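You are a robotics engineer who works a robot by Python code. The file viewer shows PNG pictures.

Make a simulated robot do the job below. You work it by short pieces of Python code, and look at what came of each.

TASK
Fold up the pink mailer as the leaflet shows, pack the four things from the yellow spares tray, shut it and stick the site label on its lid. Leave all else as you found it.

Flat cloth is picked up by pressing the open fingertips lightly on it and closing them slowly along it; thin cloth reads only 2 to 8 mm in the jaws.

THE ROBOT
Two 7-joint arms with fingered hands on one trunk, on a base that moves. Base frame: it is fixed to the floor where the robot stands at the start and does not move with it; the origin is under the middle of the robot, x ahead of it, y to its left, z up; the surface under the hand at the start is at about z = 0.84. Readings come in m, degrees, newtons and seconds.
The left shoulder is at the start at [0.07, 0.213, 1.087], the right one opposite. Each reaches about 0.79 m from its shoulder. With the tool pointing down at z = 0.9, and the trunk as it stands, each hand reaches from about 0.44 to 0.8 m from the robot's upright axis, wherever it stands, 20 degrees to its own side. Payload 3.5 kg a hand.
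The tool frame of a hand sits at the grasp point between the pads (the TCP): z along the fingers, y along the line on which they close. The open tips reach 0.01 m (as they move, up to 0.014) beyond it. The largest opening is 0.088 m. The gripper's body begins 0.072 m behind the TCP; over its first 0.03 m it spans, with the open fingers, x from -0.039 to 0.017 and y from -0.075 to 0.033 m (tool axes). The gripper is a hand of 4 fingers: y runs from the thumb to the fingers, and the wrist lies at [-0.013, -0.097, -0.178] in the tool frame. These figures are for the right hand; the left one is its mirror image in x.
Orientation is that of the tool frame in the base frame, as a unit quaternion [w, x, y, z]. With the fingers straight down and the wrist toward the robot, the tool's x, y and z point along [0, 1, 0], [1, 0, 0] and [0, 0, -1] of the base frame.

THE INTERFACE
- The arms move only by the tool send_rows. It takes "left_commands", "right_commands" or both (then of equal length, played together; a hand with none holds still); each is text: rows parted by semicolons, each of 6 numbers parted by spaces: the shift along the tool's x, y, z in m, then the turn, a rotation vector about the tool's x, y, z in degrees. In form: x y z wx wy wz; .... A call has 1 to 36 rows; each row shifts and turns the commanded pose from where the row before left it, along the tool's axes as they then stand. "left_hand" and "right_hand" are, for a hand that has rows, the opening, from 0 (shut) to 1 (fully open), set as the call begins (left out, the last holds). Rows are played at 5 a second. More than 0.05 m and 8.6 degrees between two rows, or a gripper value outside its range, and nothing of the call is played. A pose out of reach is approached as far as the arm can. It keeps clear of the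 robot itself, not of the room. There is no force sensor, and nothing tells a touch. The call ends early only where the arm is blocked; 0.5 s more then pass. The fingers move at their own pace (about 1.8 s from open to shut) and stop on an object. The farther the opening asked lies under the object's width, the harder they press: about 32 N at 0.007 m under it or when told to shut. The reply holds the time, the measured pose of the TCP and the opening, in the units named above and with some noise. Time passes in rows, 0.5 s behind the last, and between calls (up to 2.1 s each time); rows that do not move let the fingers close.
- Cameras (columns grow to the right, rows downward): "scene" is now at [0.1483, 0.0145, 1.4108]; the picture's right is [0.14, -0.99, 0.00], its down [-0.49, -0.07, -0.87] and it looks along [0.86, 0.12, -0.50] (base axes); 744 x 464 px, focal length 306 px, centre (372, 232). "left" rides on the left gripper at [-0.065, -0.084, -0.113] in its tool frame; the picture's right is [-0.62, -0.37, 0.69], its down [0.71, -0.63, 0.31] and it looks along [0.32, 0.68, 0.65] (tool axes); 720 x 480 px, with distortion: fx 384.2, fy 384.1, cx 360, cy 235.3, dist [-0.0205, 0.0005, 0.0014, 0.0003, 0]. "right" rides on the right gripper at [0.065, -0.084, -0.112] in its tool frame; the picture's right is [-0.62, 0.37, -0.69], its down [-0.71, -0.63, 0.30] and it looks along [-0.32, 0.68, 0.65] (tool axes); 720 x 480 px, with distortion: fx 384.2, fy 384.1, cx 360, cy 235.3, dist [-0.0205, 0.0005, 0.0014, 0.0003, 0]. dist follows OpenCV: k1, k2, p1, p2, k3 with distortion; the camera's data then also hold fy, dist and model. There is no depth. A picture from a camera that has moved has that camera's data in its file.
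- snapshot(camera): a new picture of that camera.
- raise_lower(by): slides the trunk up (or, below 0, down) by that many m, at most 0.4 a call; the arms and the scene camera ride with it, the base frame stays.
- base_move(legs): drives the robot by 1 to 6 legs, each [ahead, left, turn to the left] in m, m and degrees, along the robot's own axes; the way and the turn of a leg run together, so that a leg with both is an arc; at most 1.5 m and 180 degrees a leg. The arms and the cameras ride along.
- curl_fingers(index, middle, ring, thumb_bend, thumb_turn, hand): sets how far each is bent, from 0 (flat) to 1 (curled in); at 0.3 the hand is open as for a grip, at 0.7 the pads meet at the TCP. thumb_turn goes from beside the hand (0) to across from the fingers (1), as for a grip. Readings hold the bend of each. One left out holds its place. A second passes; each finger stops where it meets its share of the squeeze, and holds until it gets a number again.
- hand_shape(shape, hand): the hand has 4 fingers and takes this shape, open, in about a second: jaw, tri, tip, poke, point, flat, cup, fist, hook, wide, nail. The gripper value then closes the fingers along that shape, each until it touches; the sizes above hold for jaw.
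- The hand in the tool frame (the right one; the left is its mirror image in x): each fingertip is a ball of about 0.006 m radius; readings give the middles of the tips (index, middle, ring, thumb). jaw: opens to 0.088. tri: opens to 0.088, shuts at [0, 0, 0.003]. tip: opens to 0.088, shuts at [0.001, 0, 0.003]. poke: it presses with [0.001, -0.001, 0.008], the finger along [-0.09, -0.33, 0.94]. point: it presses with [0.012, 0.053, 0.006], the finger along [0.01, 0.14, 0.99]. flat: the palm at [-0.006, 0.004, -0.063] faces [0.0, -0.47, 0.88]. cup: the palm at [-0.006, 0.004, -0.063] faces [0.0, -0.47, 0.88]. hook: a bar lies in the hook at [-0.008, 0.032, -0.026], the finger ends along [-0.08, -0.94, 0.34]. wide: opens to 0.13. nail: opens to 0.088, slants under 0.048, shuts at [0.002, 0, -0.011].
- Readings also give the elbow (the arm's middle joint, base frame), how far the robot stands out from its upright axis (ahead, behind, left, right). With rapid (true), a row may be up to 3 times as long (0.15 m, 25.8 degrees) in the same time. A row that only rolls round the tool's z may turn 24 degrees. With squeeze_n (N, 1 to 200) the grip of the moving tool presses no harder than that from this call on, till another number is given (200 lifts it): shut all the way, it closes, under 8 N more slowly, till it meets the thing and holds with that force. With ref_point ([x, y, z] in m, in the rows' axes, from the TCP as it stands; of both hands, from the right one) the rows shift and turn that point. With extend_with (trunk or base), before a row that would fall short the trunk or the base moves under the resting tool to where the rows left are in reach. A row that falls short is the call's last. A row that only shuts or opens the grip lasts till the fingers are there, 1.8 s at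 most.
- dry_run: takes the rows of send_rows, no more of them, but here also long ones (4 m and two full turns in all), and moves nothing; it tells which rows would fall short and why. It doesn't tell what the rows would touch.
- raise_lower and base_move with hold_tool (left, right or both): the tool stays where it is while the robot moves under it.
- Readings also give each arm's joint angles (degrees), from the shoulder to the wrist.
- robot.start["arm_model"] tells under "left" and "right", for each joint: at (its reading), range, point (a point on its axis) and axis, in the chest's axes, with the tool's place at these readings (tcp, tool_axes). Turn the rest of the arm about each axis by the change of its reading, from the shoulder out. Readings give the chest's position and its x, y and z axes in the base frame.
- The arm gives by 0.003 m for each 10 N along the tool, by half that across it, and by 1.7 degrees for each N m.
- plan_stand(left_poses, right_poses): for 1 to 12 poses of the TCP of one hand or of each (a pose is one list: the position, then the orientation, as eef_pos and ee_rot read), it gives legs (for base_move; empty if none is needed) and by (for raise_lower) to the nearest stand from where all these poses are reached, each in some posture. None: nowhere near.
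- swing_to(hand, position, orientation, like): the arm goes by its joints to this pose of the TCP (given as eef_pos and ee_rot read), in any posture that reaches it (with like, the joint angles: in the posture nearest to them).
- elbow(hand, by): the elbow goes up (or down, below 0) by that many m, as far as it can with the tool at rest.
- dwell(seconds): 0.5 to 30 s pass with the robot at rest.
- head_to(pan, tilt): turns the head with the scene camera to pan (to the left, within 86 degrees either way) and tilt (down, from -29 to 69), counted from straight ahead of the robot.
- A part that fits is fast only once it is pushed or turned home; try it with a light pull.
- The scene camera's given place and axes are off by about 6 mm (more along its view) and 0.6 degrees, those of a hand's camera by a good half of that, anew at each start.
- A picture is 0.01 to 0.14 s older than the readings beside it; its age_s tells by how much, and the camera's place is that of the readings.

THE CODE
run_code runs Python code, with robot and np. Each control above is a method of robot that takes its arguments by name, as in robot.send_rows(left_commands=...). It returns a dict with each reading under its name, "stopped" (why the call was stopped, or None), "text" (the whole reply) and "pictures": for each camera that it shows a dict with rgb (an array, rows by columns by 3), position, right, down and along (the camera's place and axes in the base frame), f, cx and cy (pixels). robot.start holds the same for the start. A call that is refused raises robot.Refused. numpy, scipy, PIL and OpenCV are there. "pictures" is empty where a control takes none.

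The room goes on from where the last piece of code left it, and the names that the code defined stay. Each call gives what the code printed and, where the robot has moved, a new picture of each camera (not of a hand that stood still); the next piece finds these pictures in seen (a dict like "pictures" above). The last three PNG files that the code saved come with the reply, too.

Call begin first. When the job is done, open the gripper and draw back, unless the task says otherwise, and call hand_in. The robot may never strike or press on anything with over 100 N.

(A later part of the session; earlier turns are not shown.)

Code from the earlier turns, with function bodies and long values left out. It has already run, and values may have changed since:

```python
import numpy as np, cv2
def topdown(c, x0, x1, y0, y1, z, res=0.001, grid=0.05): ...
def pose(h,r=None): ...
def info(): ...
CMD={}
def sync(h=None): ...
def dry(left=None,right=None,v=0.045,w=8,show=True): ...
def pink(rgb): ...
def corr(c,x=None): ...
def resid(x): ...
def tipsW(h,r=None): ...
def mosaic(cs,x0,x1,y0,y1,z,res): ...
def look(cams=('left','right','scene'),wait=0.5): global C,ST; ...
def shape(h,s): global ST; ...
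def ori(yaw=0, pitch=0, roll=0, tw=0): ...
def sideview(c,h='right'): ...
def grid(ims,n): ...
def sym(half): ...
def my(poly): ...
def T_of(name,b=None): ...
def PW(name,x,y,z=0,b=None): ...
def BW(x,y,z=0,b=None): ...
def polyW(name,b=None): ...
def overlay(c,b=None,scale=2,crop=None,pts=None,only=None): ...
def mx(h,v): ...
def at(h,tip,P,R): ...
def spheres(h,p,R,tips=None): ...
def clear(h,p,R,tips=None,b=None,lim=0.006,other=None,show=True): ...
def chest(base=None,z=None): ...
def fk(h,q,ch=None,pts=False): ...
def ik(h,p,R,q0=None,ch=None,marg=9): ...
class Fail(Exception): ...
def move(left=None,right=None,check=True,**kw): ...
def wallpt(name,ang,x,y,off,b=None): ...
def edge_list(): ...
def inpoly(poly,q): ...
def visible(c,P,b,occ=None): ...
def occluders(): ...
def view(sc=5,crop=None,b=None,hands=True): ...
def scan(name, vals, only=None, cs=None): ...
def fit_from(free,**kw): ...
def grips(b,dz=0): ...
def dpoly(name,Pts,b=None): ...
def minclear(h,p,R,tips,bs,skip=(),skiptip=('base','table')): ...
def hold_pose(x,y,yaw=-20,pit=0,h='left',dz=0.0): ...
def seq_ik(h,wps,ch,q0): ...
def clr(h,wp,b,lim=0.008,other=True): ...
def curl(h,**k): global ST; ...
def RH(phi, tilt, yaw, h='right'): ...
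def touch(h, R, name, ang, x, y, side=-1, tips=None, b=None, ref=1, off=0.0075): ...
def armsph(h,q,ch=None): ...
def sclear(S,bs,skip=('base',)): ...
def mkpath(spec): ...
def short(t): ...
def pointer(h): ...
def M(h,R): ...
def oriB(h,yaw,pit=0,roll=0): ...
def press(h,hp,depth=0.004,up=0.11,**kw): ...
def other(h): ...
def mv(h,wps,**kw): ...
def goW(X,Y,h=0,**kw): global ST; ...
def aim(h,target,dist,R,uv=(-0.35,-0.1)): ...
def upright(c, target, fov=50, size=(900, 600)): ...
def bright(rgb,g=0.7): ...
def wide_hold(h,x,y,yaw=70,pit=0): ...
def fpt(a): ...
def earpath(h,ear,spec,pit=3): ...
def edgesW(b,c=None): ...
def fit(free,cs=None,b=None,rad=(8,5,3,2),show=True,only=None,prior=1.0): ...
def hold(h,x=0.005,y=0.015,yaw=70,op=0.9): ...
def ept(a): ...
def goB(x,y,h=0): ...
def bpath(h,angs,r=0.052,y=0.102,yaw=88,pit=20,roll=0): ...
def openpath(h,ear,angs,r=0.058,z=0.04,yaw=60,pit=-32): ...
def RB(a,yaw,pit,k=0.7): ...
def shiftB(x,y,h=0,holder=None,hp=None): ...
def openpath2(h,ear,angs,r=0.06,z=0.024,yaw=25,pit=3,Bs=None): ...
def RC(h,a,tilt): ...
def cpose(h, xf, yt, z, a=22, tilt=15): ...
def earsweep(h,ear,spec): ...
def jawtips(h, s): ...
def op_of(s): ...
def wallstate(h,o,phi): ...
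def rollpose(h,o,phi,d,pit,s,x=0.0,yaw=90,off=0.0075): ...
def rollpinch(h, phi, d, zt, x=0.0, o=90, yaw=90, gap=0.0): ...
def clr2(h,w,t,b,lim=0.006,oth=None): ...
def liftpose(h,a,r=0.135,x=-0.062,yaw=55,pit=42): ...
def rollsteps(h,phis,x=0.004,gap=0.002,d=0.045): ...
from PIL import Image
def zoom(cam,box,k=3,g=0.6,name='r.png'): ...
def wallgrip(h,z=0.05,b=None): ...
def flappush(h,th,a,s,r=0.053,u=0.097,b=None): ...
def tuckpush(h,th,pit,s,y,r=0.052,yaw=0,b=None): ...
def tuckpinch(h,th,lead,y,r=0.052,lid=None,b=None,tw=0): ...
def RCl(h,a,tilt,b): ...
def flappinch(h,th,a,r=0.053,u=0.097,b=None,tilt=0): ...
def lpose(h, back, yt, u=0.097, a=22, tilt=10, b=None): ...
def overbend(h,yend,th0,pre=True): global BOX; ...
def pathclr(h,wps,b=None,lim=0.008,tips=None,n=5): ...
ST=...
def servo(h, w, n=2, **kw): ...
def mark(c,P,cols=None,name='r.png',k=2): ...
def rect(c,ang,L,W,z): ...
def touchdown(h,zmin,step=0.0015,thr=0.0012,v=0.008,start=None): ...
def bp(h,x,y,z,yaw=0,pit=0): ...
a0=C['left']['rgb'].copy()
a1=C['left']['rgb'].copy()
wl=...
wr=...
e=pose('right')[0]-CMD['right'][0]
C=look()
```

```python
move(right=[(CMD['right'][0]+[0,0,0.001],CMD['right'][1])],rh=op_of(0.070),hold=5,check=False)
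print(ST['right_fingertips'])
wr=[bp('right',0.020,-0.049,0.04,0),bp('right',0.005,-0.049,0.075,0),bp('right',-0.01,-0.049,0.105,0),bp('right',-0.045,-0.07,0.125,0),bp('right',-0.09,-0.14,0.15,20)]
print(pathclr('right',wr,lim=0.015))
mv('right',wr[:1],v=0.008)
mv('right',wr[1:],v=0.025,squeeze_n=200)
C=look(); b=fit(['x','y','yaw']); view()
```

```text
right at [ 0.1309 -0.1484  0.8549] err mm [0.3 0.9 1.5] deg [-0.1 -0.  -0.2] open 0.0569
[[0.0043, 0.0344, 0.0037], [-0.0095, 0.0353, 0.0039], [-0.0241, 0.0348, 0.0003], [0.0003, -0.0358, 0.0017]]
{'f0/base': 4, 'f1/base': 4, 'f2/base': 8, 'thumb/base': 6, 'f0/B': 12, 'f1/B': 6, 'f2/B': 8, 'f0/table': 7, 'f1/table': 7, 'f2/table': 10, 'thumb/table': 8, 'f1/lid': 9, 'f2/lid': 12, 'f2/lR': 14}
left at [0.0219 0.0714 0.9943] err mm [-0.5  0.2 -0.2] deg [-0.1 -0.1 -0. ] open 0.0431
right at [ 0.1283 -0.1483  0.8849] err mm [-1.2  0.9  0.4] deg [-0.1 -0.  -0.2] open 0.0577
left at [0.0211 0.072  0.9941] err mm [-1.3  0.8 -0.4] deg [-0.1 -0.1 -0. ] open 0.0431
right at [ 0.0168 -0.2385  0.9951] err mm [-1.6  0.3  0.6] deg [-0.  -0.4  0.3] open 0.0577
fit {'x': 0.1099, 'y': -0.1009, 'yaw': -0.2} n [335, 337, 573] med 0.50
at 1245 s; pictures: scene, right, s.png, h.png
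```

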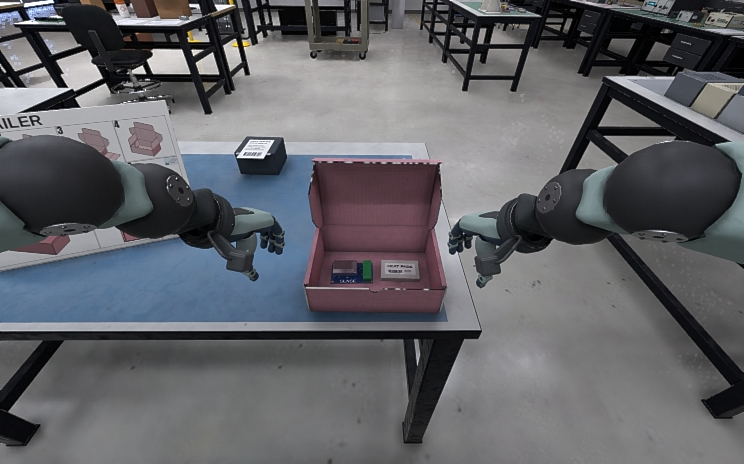

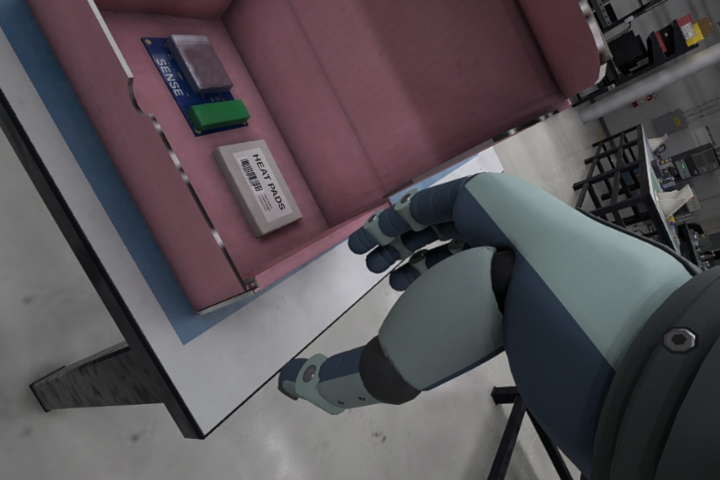

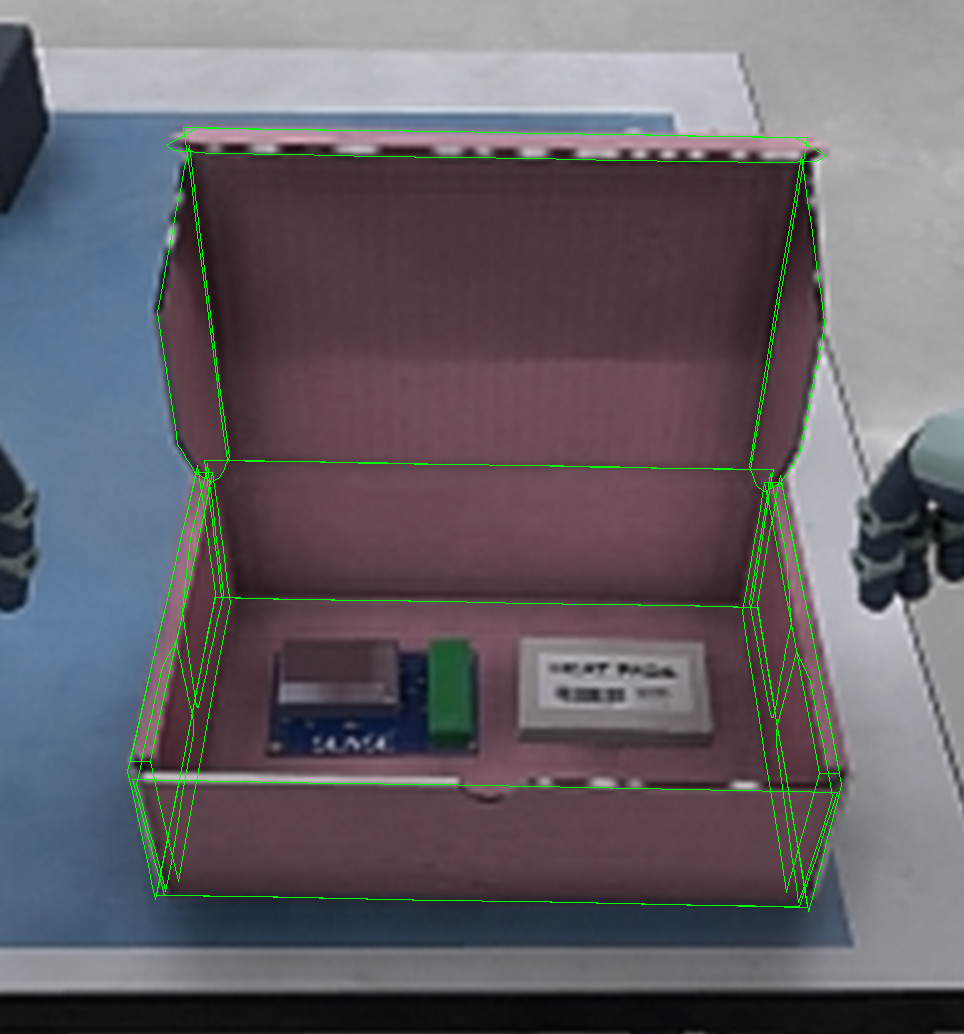

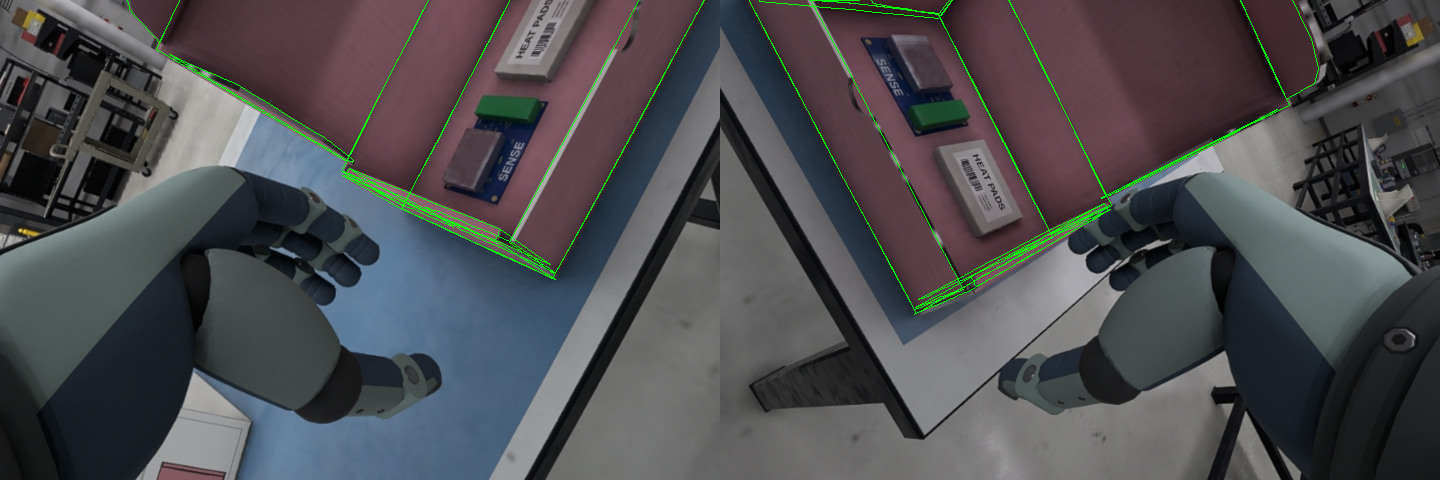

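```python
goW(-0.44,0.45,0)
goW(-0.42,0.92,0)
info()
C=look()
ims=[topdown(C[k],0.08,0.34,0.78,1.07,0.858,0.0004,0.02) for k in ('scene','left','right')]
print(type(ims[0]))
grid(ims,3).save('r.png')
```

```text
base None [1.2191, 0.9269, -96.8]
baseW [-0.4404  0.4442  0.9   ]
base None [1.6802, 0.8438, -98.5]
baseW [-0.4198  0.9123 -0.8   ]
t 1253.4 base [-0.4198  0.9123 -0.8   ] chest z 1.0434 stopped None
left [0.0403 1.0674 0.9942] x [0.37 0.93 0.  ] y [ 0.93 -0.37  0.  ] z [ 0. -0. -1.] open 0.0431 jaw J [151.1, 44.2, 55.2, 122.3, 54.6, -10.2, -31.4] elb [-0.22  1.31  1.24]
right [0.0323 0.7555 0.9951] x [-0.32  0.95 -0.  ] y [0.95 0.32 0.  ] z [ 0.  0. -1.] open 0.0577 jaw J [147.7, 44.8, 61.8, 123.5, 60.1, -8.7, -28.1] elb [-0.22  0.51  1.23]
<class 'PIL.Image.Image'>
at 1254 s; pictures: scene, right, left
```

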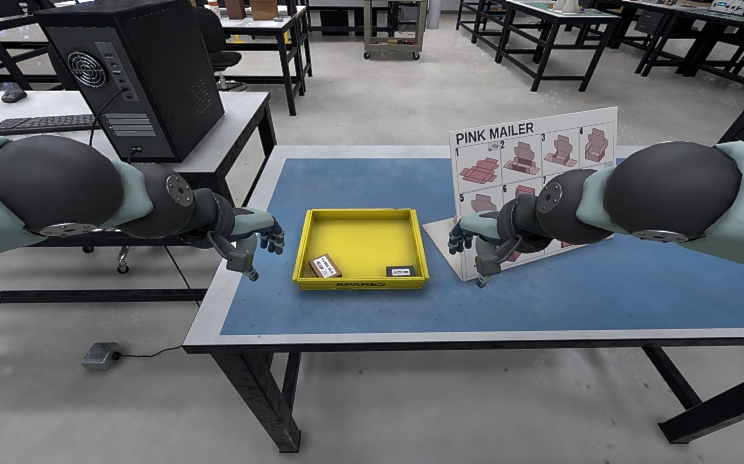

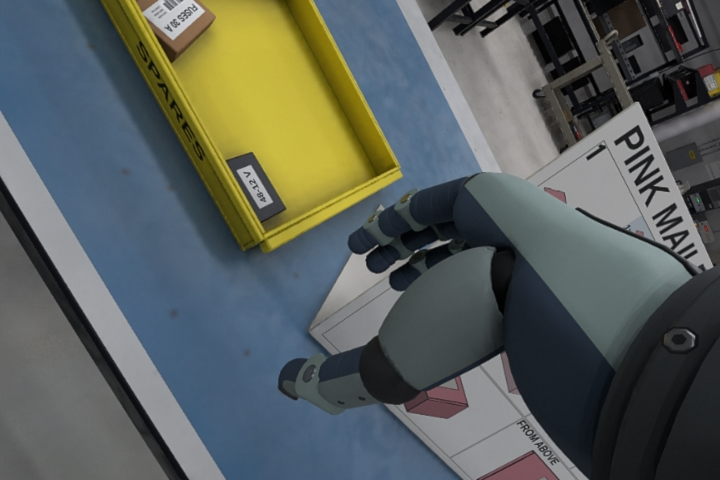

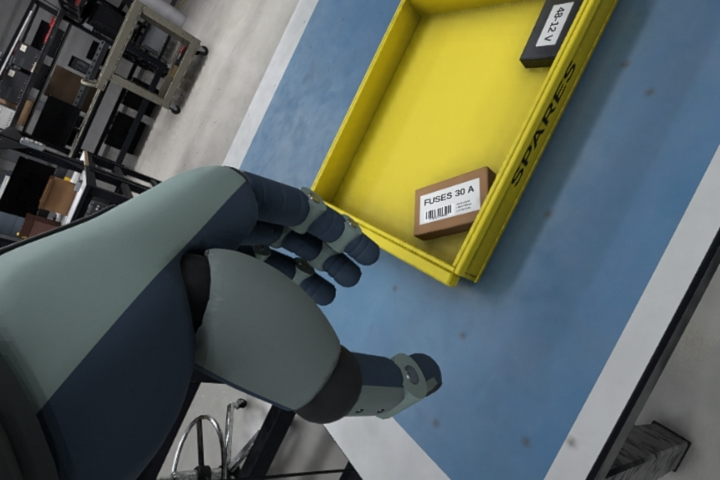

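```python
wl=[(np.array([0.149,0.998,0.93]),ori(-58,0))]
wr=[(np.array([0.10,0.80,0.96]),ori(10,0))]
print(dry(wl,wr,show=False)['text'][:200]); print(pathclr('left',wl,lim=0.03))
move(left=wl,right=wr,lh=op_of(0.068),rh=op_of(0.06),v=0.03)
C=look()
ims=[topdown(C[k],0.08,0.24,0.78,1.07,0.859,0.0003,0.02) for k in ('left','right')]
grid(ims,1).save('t.png')
```

```text
every row is in reach
left fingertips at the last pose, as now bent (base frame): [[1.661, 0.261, 0.926], [1.667, 0.248, 0.926], [1.673, 0.235, 0.929], [1.715, 0.28, 0.927]]
right fingertips at the la
{}
left at [0.1516 0.9964 0.9282] err mm [ 2.6 -1.6 -1.8] deg [-0.1 -0.2  0. ] open 0.0545
right at [0.1013 0.8009 0.9587] err mm [ 1.3  0.9 -1.3] deg [-0.2 -0.   0.3] open 0.0472
at 1257 s; pictures: scene, right, left, t.png
```

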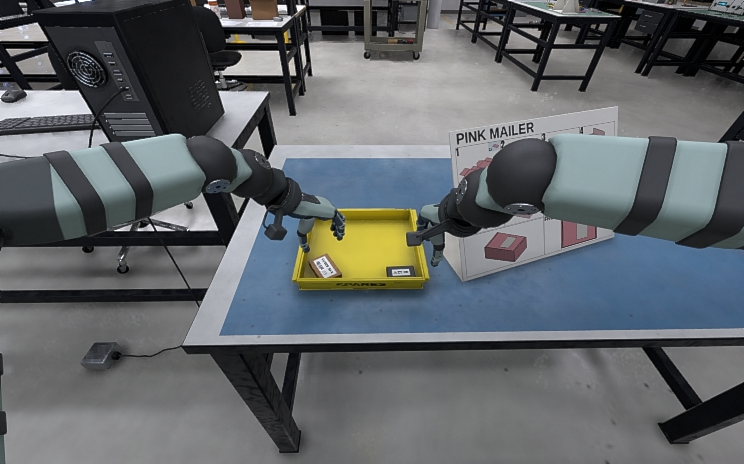

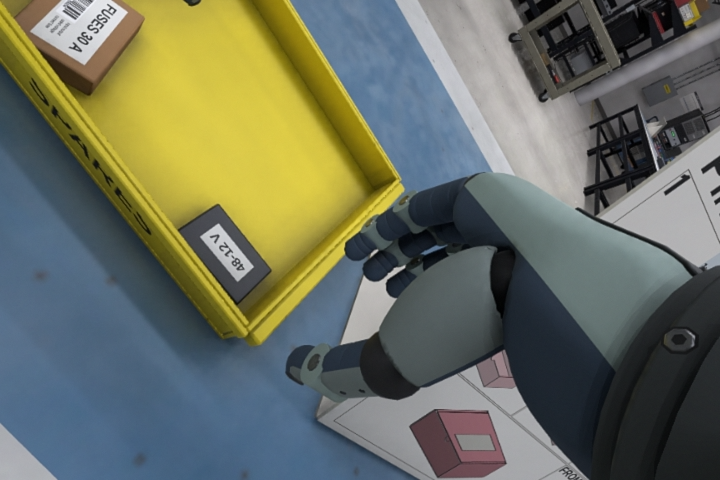

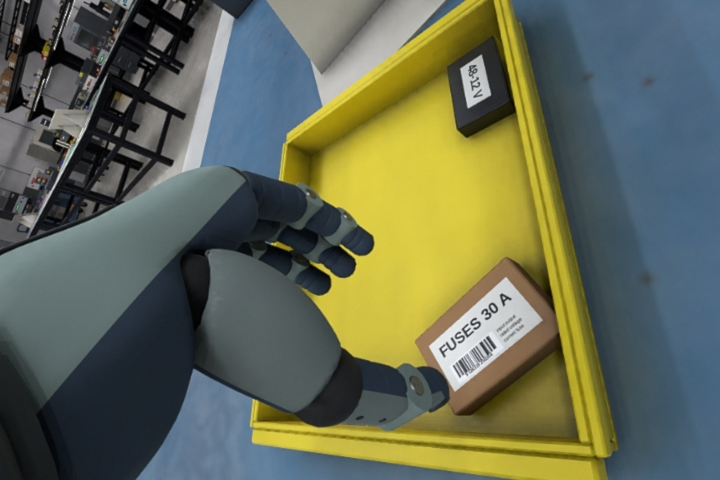

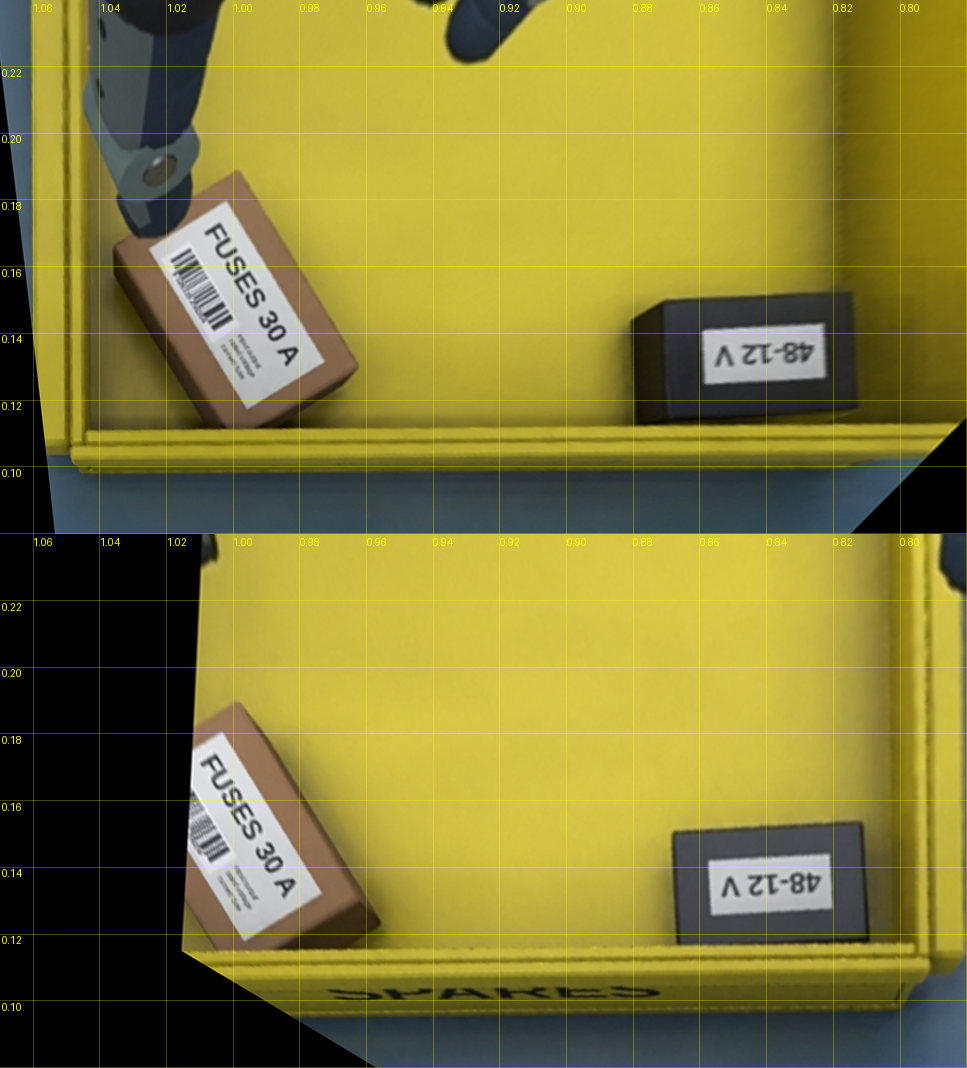

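```python
move(right=[CMD['right']],rh=op_of(0.08),hold=4,check=False,quiet=True)
T=np.array(ST['right_fingertips']); print(T)
tipR=(T[0]+T[1])/2
Rd=ori(3,-15)
def dp(X,Y,z): return at('right',tipR,[X,Y,z],Rd)
wr=[dp(0.116,0.841,0.92),dp(0.1155,0.841,0.874)]
print(dry(right=wr+[dp(0.1155,0.841,0.863),dp(0.17,0.85,0.856)],show=False)['text'][:300])
print(pathclr('right',wr,lim=0.03))
mv('right',wr[:1],v=0.02)
servo('right',dp(0.1165,0.841,0.885),v=0.01)
C=look(); print(tipsW('right'))
zoom('left',(380,0,640,200),4,name='t.png')
```

```text
[[ 0.0048  0.0385  0.0047]
 [-0.01    0.0385  0.0033]
 [-0.0243  0.0397 -0.0004]
 [-0.0004 -0.0414  0.0032]]
every row is in reach
right fingertips at the last pose, as now bent (base frame): [[1.549, 0.266, 0.856], [1.534, 0.267, 0.856], [1.52, 0.266, 0.859], [1.55, 0.343, 0.877]]
{'f0/table': 24, 'f1/table': 25, 'f2/table': 29}
left at [0.1523 0.9973 0.9283] err mm [ 3.3 -0.7 -1.7] deg [-0.1 -0.2  0. ] open 0.0545
right at [0.0788 0.8418 0.9317] err mm [-0.9  0.  -2.1] deg [ 0.2  0.1 -0.1] open 0.0682
right err [-0.3 -2.6 -0.3]
[[0.1159 0.8458 0.8841]
 [0.117  0.831  0.8854]
 [0.1198 0.8168 0.8887]
 [0.0394 0.8366 0.9062]]
at 1264 s; pictures: scene, right, t.png
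```

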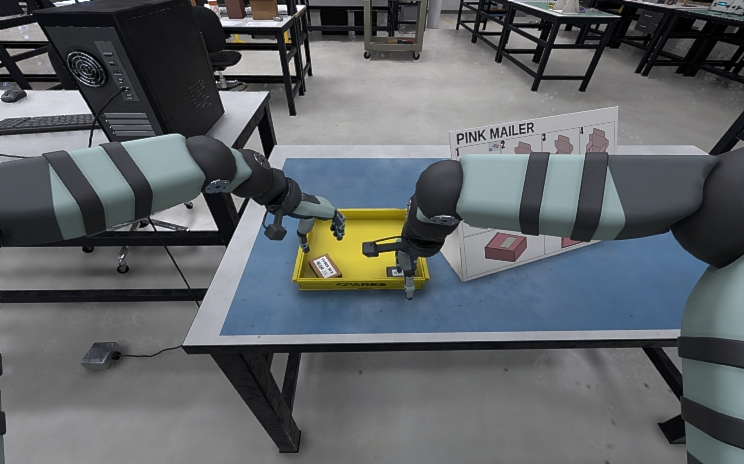

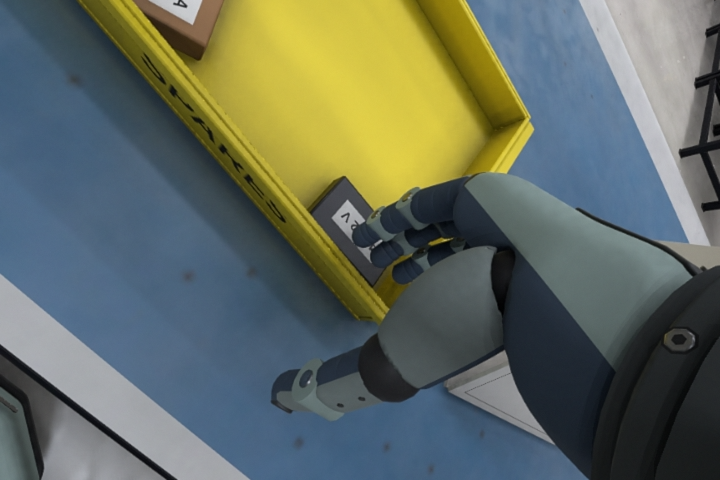

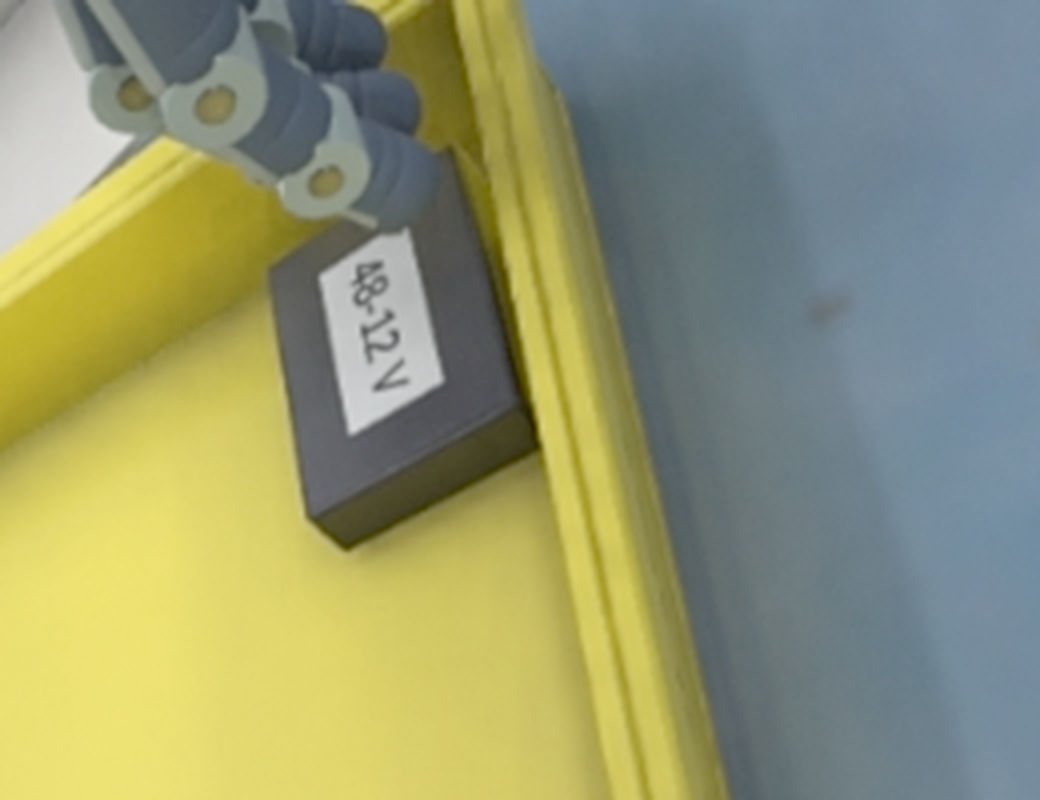

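```python
def rel(h,d,**kw): mv(h,[(CMD[h][0]+np.array(d),CMD[h][1])],**kw)
rel('right',[-0.001,0.005,-0.017],v=0.006,quiet=True); print(tipsW('right')[:2])
rel('right',[0,0,-0.004],v=0.002,quiet=True); print(tipsW('right')[:2], ST['right_fingertips'])
C=look(('left',)); z1=zoom('left',(380,0,640,200),3,name=None)
rel('right',[0.012,0.003,-0.001],v=0.003,quiet=True); print(tipsW('right')[:2], ST['right_fingertips'])
C=look(); z2=zoom('left',(380,0,640,200),3,name=None)
grid([z1,z2],2).save('t.png')
```

```text
left at [0.1526 0.9973 0.9284] err mm [ 3.6 -0.7 -1.6] deg [-0.1 -0.2  0. ] open 0.0545
[[0.1138 0.8523 0.8685]
 [0.1149 0.8376 0.8698]]
[[0.1137 0.8514 0.8637]
 [0.1148 0.8367 0.865 ]] [[0.0048, 0.0385, 0.0047], [-0.01, 0.0385, 0.0033], [-0.0243, 0.0397, -0.0004], [-0.0004, -0.0414, 0.0032]]
[[0.1256 0.8542 0.8636]
 [0.1267 0.8394 0.8649]] [[0.0048, 0.0385, 0.0047], [-0.01, 0.0385, 0.0033], [-0.0243, 0.0397, -0.0004], [-0.0004, -0.0414, 0.0032]]
at 1268 s; pictures: scene, right, t.png
```

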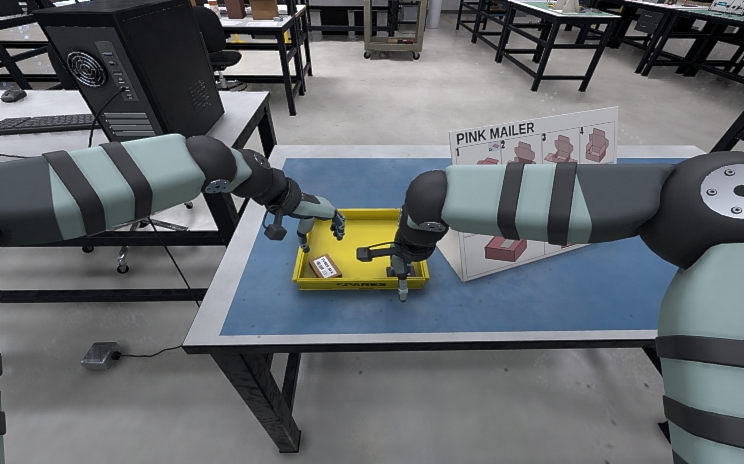

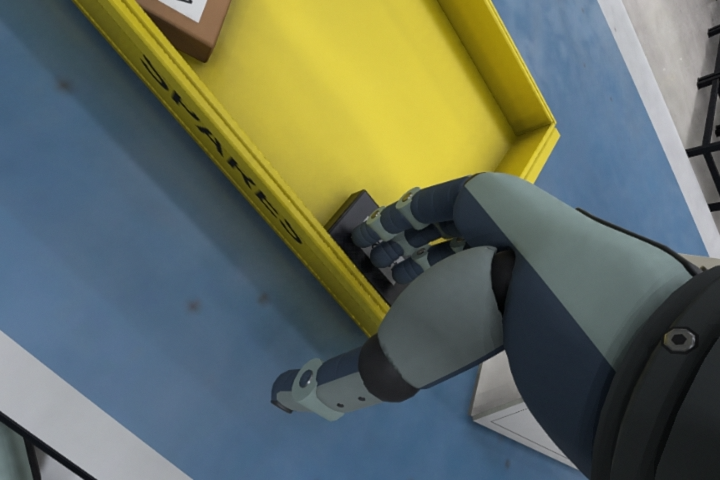

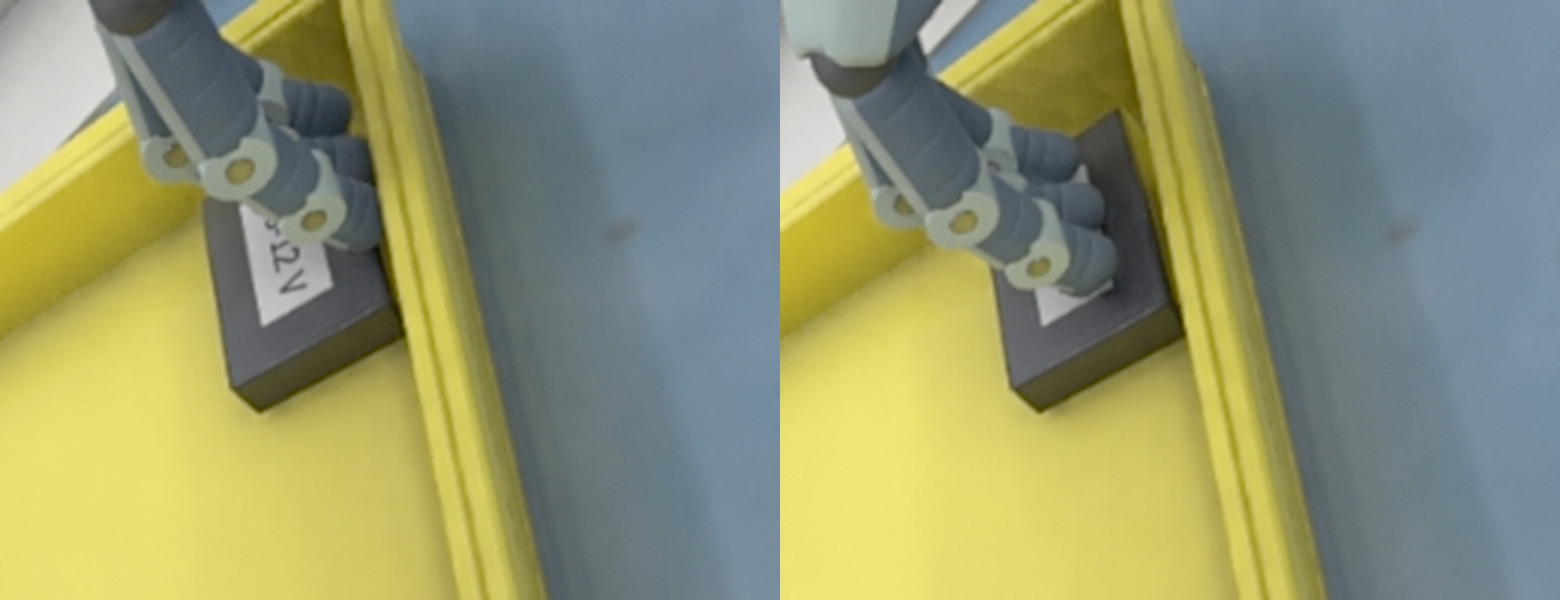

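```python
for i in range(3):
    rel('right',[0,0,-0.001],v=0.002,quiet=True,check=False); print((pose('right')[0]-CMD['right'][0]).round(4),tipsW('right')[0], ST['right_fingertips'][:2])
rel('right',[0.008,0.002,0],v=0.003,quiet=True); print((pose('right')[0]-CMD['right'][0]).round(4),tipsW('right')[:2], ST['right_fingertips'])
C=look(); z3=zoom('left',(380,0,640,200),3,name=None)
grid([z2,z3],2).save('t.png')
```

```text
[0.001  0.001  0.0018] [0.126  0.854  0.8635] [[0.0048, 0.0385, 0.0047], [-0.01, 0.0385, 0.0033]]
[0.0008 0.0011 0.0007] [0.1259 0.8541 0.8616] [[0.0048, 0.0385, 0.0047], [-0.0081, 0.0405, 0.0023]]
[0.0009 0.001  0.0012] [0.1285 0.8546 0.8621] [[0.0052, 0.0407, 0.0031], [-0.0081, 0.0405, 0.0023]]
right at [0.0993 0.8508 0.8772] err mm [2.  2.4 3. ] deg [ 0.  -0.5  0.1] open 0.0688
[0.002  0.0024 0.003 ] [[0.1365 0.8579 0.8634]
 [0.137  0.8436 0.8642]] [[0.0051, 0.0398, 0.004], [-0.0092, 0.0393, 0.0033], [-0.0243, 0.0397, -0.0004], [-0.0004, -0.0414, 0.0032]]
at 1272 s; pictures: scene, right, t.png
```

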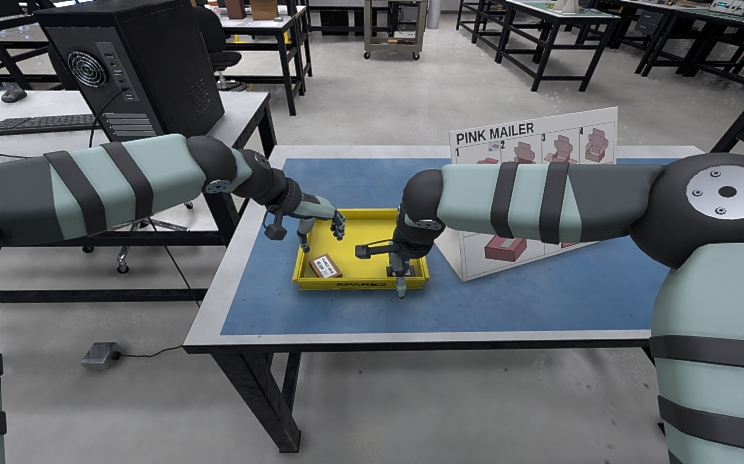

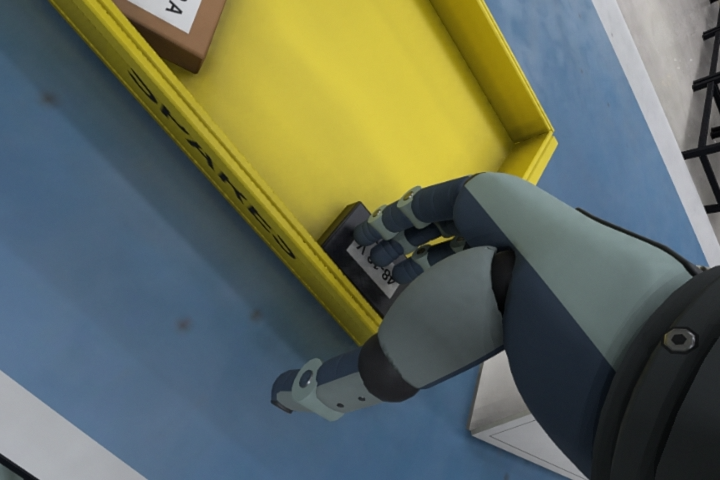

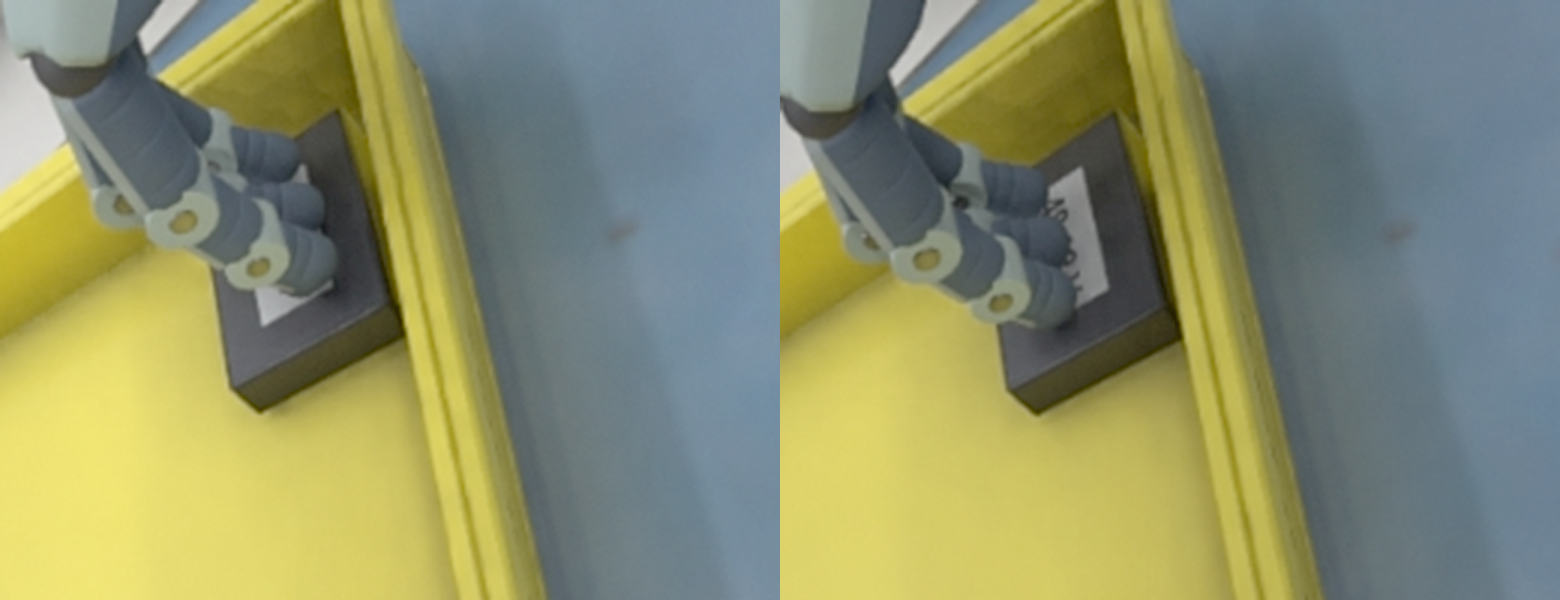

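```python
rel('right',[0,0,0.006],v=0.004,quiet=True)
t=tipsW('right'); rel('right',[0.1135-t[0,0],0.849-t[0,1],0],v=0.008,quiet=True); print(tipsW('right')[:2])
for d in ([0,0,-0.003],[0,0,-0.002],[0.0005,0,-0.0015],[0.001,0,-0.0015],[0.001,0,-0.0015]):
    rel('right',d,v=0.003,quiet=True,check=False); print((pose('right')[0]-CMD['right'][0]).round(4),tipsW('right')[:2].ravel(), ST['right_fingertips'][:2])
C=look(); z4=zoom('left',(380,0,640,200),3,name=None)
grid([z3,z4],2).save('t.png')
```

```text
[[0.1138 0.8481 0.8664]
 [0.1145 0.834  0.8656]]
[ 0.0012  0.0028 -0.0001] [0.1143 0.8497 0.8638 0.115  0.8355 0.863 ] [[0.0053, 0.0402, 0.003], [-0.0089, 0.0404, 0.0038]]
[0.0015 0.0032 0.0016] [0.1147 0.8501 0.8637 0.1154 0.8359 0.8628] [[0.0053, 0.0402, 0.003], [-0.0089, 0.0404, 0.0038]]
[0.0012 0.0028 0.0025] [0.1133 0.8487 0.8633 0.1156 0.8356 0.8624] [[0.0044, 0.0386, 0.0034], [-0.0089, 0.0404, 0.0038]]
right at [0.0775 0.8425 0.8761] err mm [0.7 2.9 3.9] deg [ 0.4 -0.7 -0.1] open 0.0679
[0.0007 0.0029 0.0039] [0.1134 0.8485 0.8627 0.1161 0.8356 0.8624] [[0.0041, 0.0383, 0.0041], [-0.0089, 0.0404, 0.0038]]
right at [0.0789 0.8439 0.8758] err mm [1.1 4.3 5.1] deg [ 0.4 -1.2  0. ] open 0.0687
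[0.0011 0.0043 0.0051] [0.1146 0.8507 0.8624 0.1177 0.8371 0.8624] [[0.0048, 0.0381, 0.0045], [-0.0089, 0.0404, 0.0038]]
at 1278 s; pictures: scene, right, t.png
```

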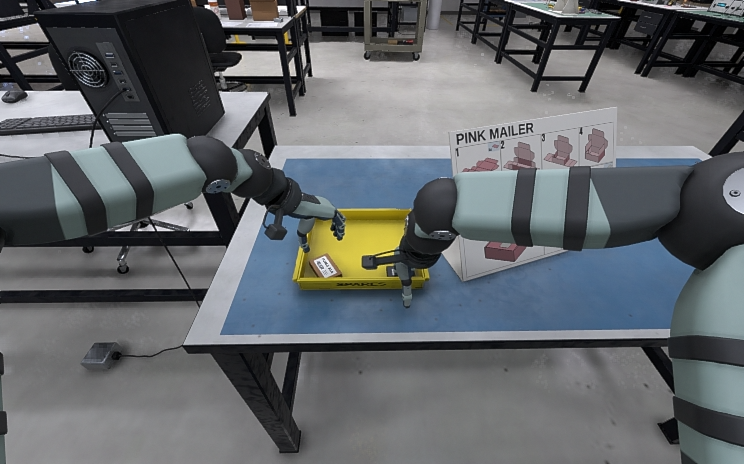

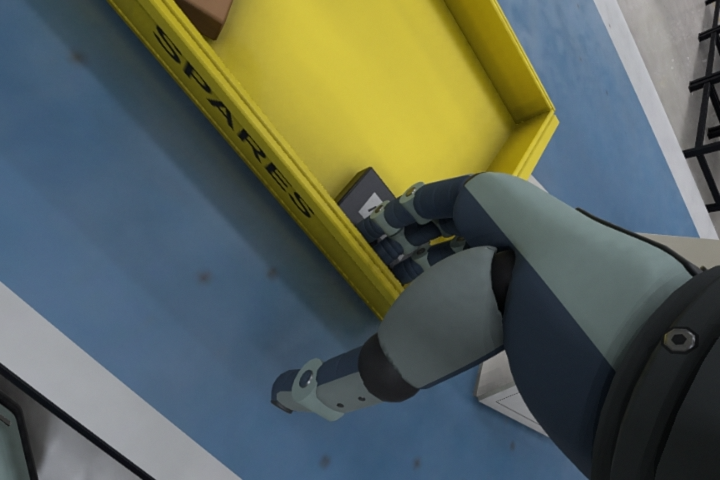

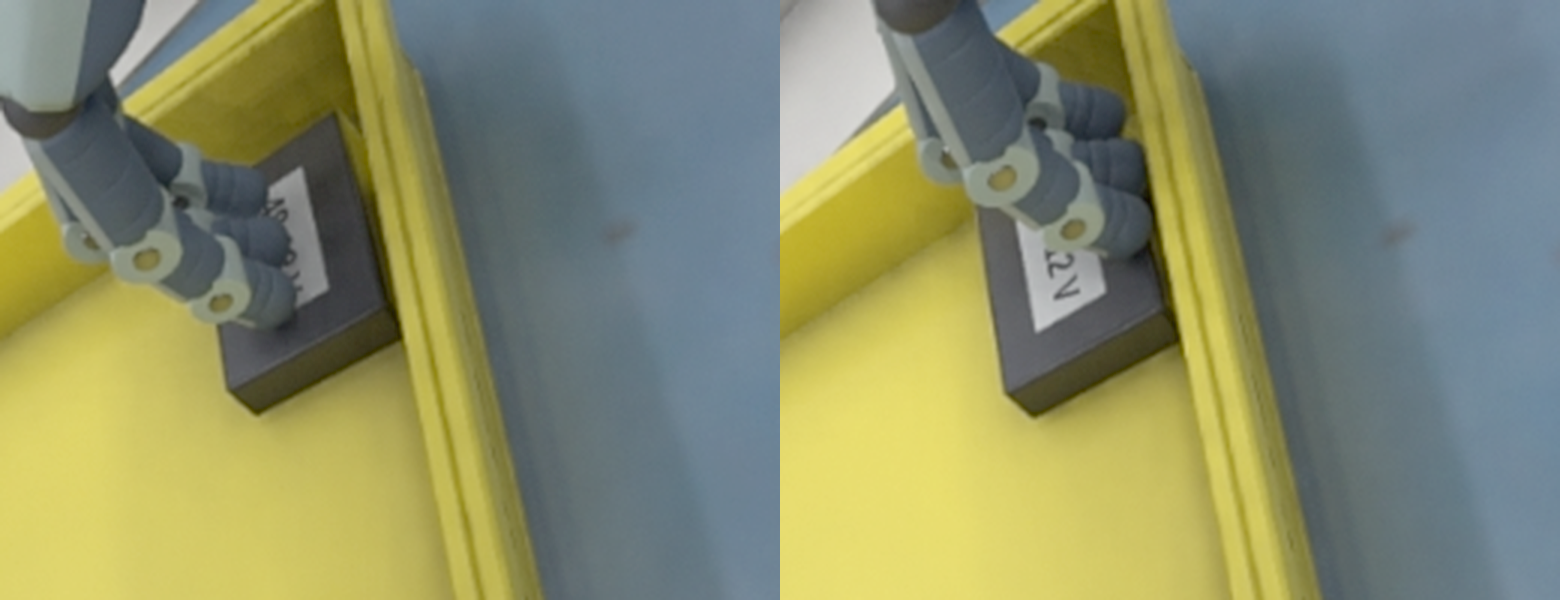

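```python
rel('right',[0,0,0.002],v=0.003,quiet=True,check=False)
rel('right',[0.007,0,0],v=0.002,quiet=True,check=False); print((pose('right')[0]-CMD['right'][0]).round(4),tipsW('right')[:2].ravel(), ST['right_fingertips'][:2])
C=look(); z5=zoom('left',(380,0,640,200),3,name=None)
grid([z4,z5],2).save('t.png')
```

```text
right at [0.0794 0.8419 0.8765] err mm [1.6 2.3 3.8] deg [ 0.4 -0.7 -0.1] open 0.0684
right at [0.0863 0.8432 0.8759] err mm [1.5 3.6 3.2] deg [ 0.3 -0.6  0. ] open 0.0677
[0.0015 0.0036 0.0032] [0.1212 0.85   0.8629 0.1237 0.8347 0.8636] [[0.0049, 0.0373, 0.0039], [-0.0105, 0.0388, 0.0027]]
at 1281 s; pictures: scene, right, t.png
```

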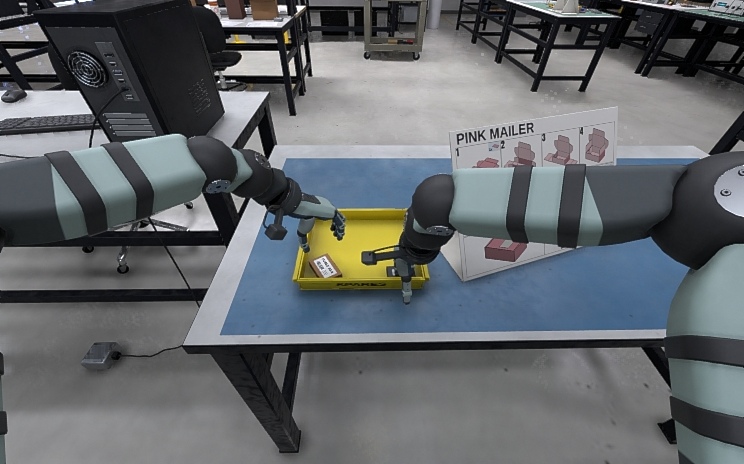

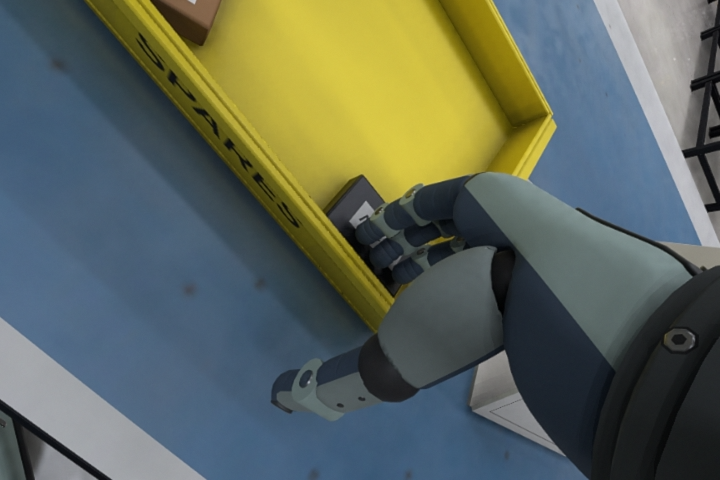

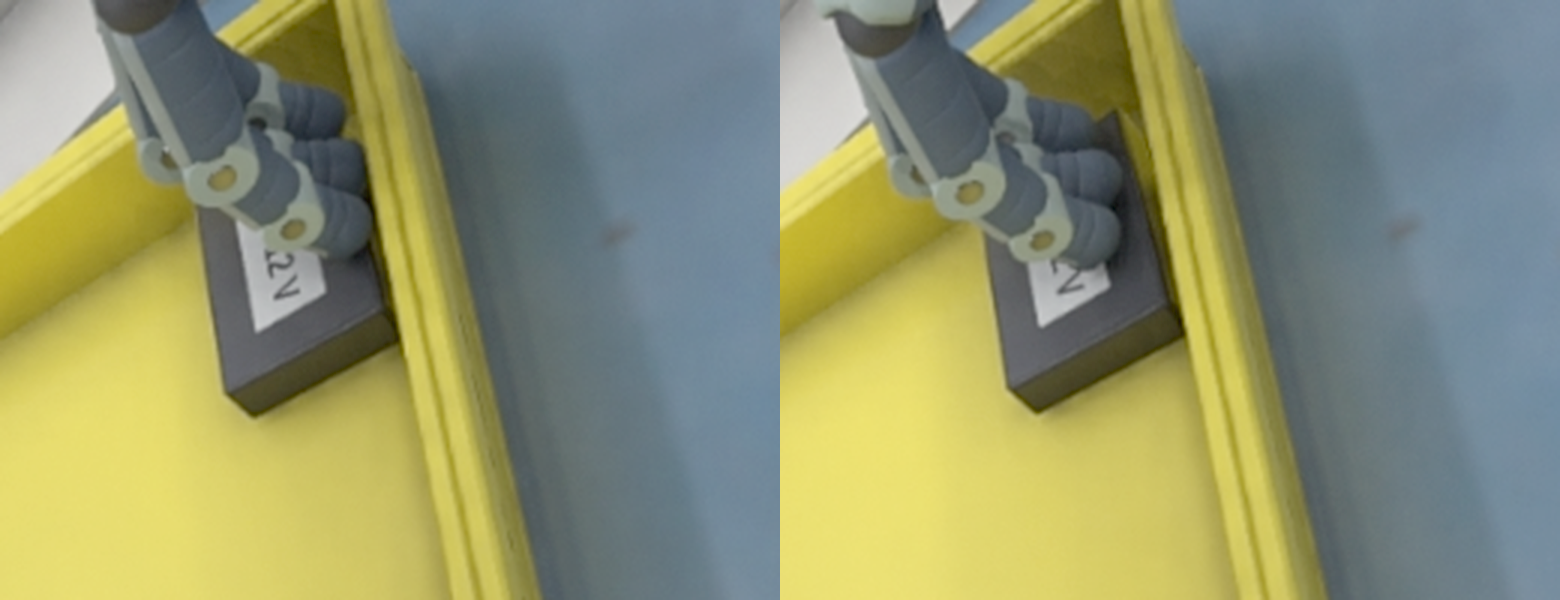

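```python
rel('right',[0,0,0.02],v=0.008,quiet=True); sync('right')
move(right=[CMD['right']],rh=op_of(0.08),hold=2,check=False,quiet=True)
T=np.array(ST['right_fingertips']); print(T)
Rd=ori(0,-15,10); ring=np.array([-0.024,0.0395,0])
def dp(X,Y,z): return at('right',ring,[X,Y,z],Rd)
wr=[dp(0.143,0.881,0.885),dp(0.143,0.881,0.866)]
print(pathclr('right',wr+[dp(0.143,0.881,0.853)],lim=0.03))
mv('right',wr[:1],v=0.015,quiet=True)
servo('right',wr[1],v=0.008)
C=look(); print(tipsW('right'))
ims=[topdown(C[k],0.08,0.24,0.78,0.95,0.857,0.00025,0.02) for k in ('left','right')]
grid(ims,2).save('t.png')
```

```text
[[ 0.0062  0.0402  0.0022]
 [-0.0086  0.0401  0.0038]
 [-0.0243  0.0397 -0.0004]
 [-0.0004 -0.0414  0.0032]]
{'cam/other': 28, 'f1/table': 3, 'f2/table': 4, 'f0/table': 7, 'thumb/table': 25}
right err [ 0.4 -1.1 -1. ]
[[0.1435 0.9085 0.8669]
 [0.1427 0.8958 0.8638]
 [0.1434 0.8796 0.8652]
 [0.0642 0.9001 0.8867]]
at 1287 s; pictures: scene, right, t.png
```

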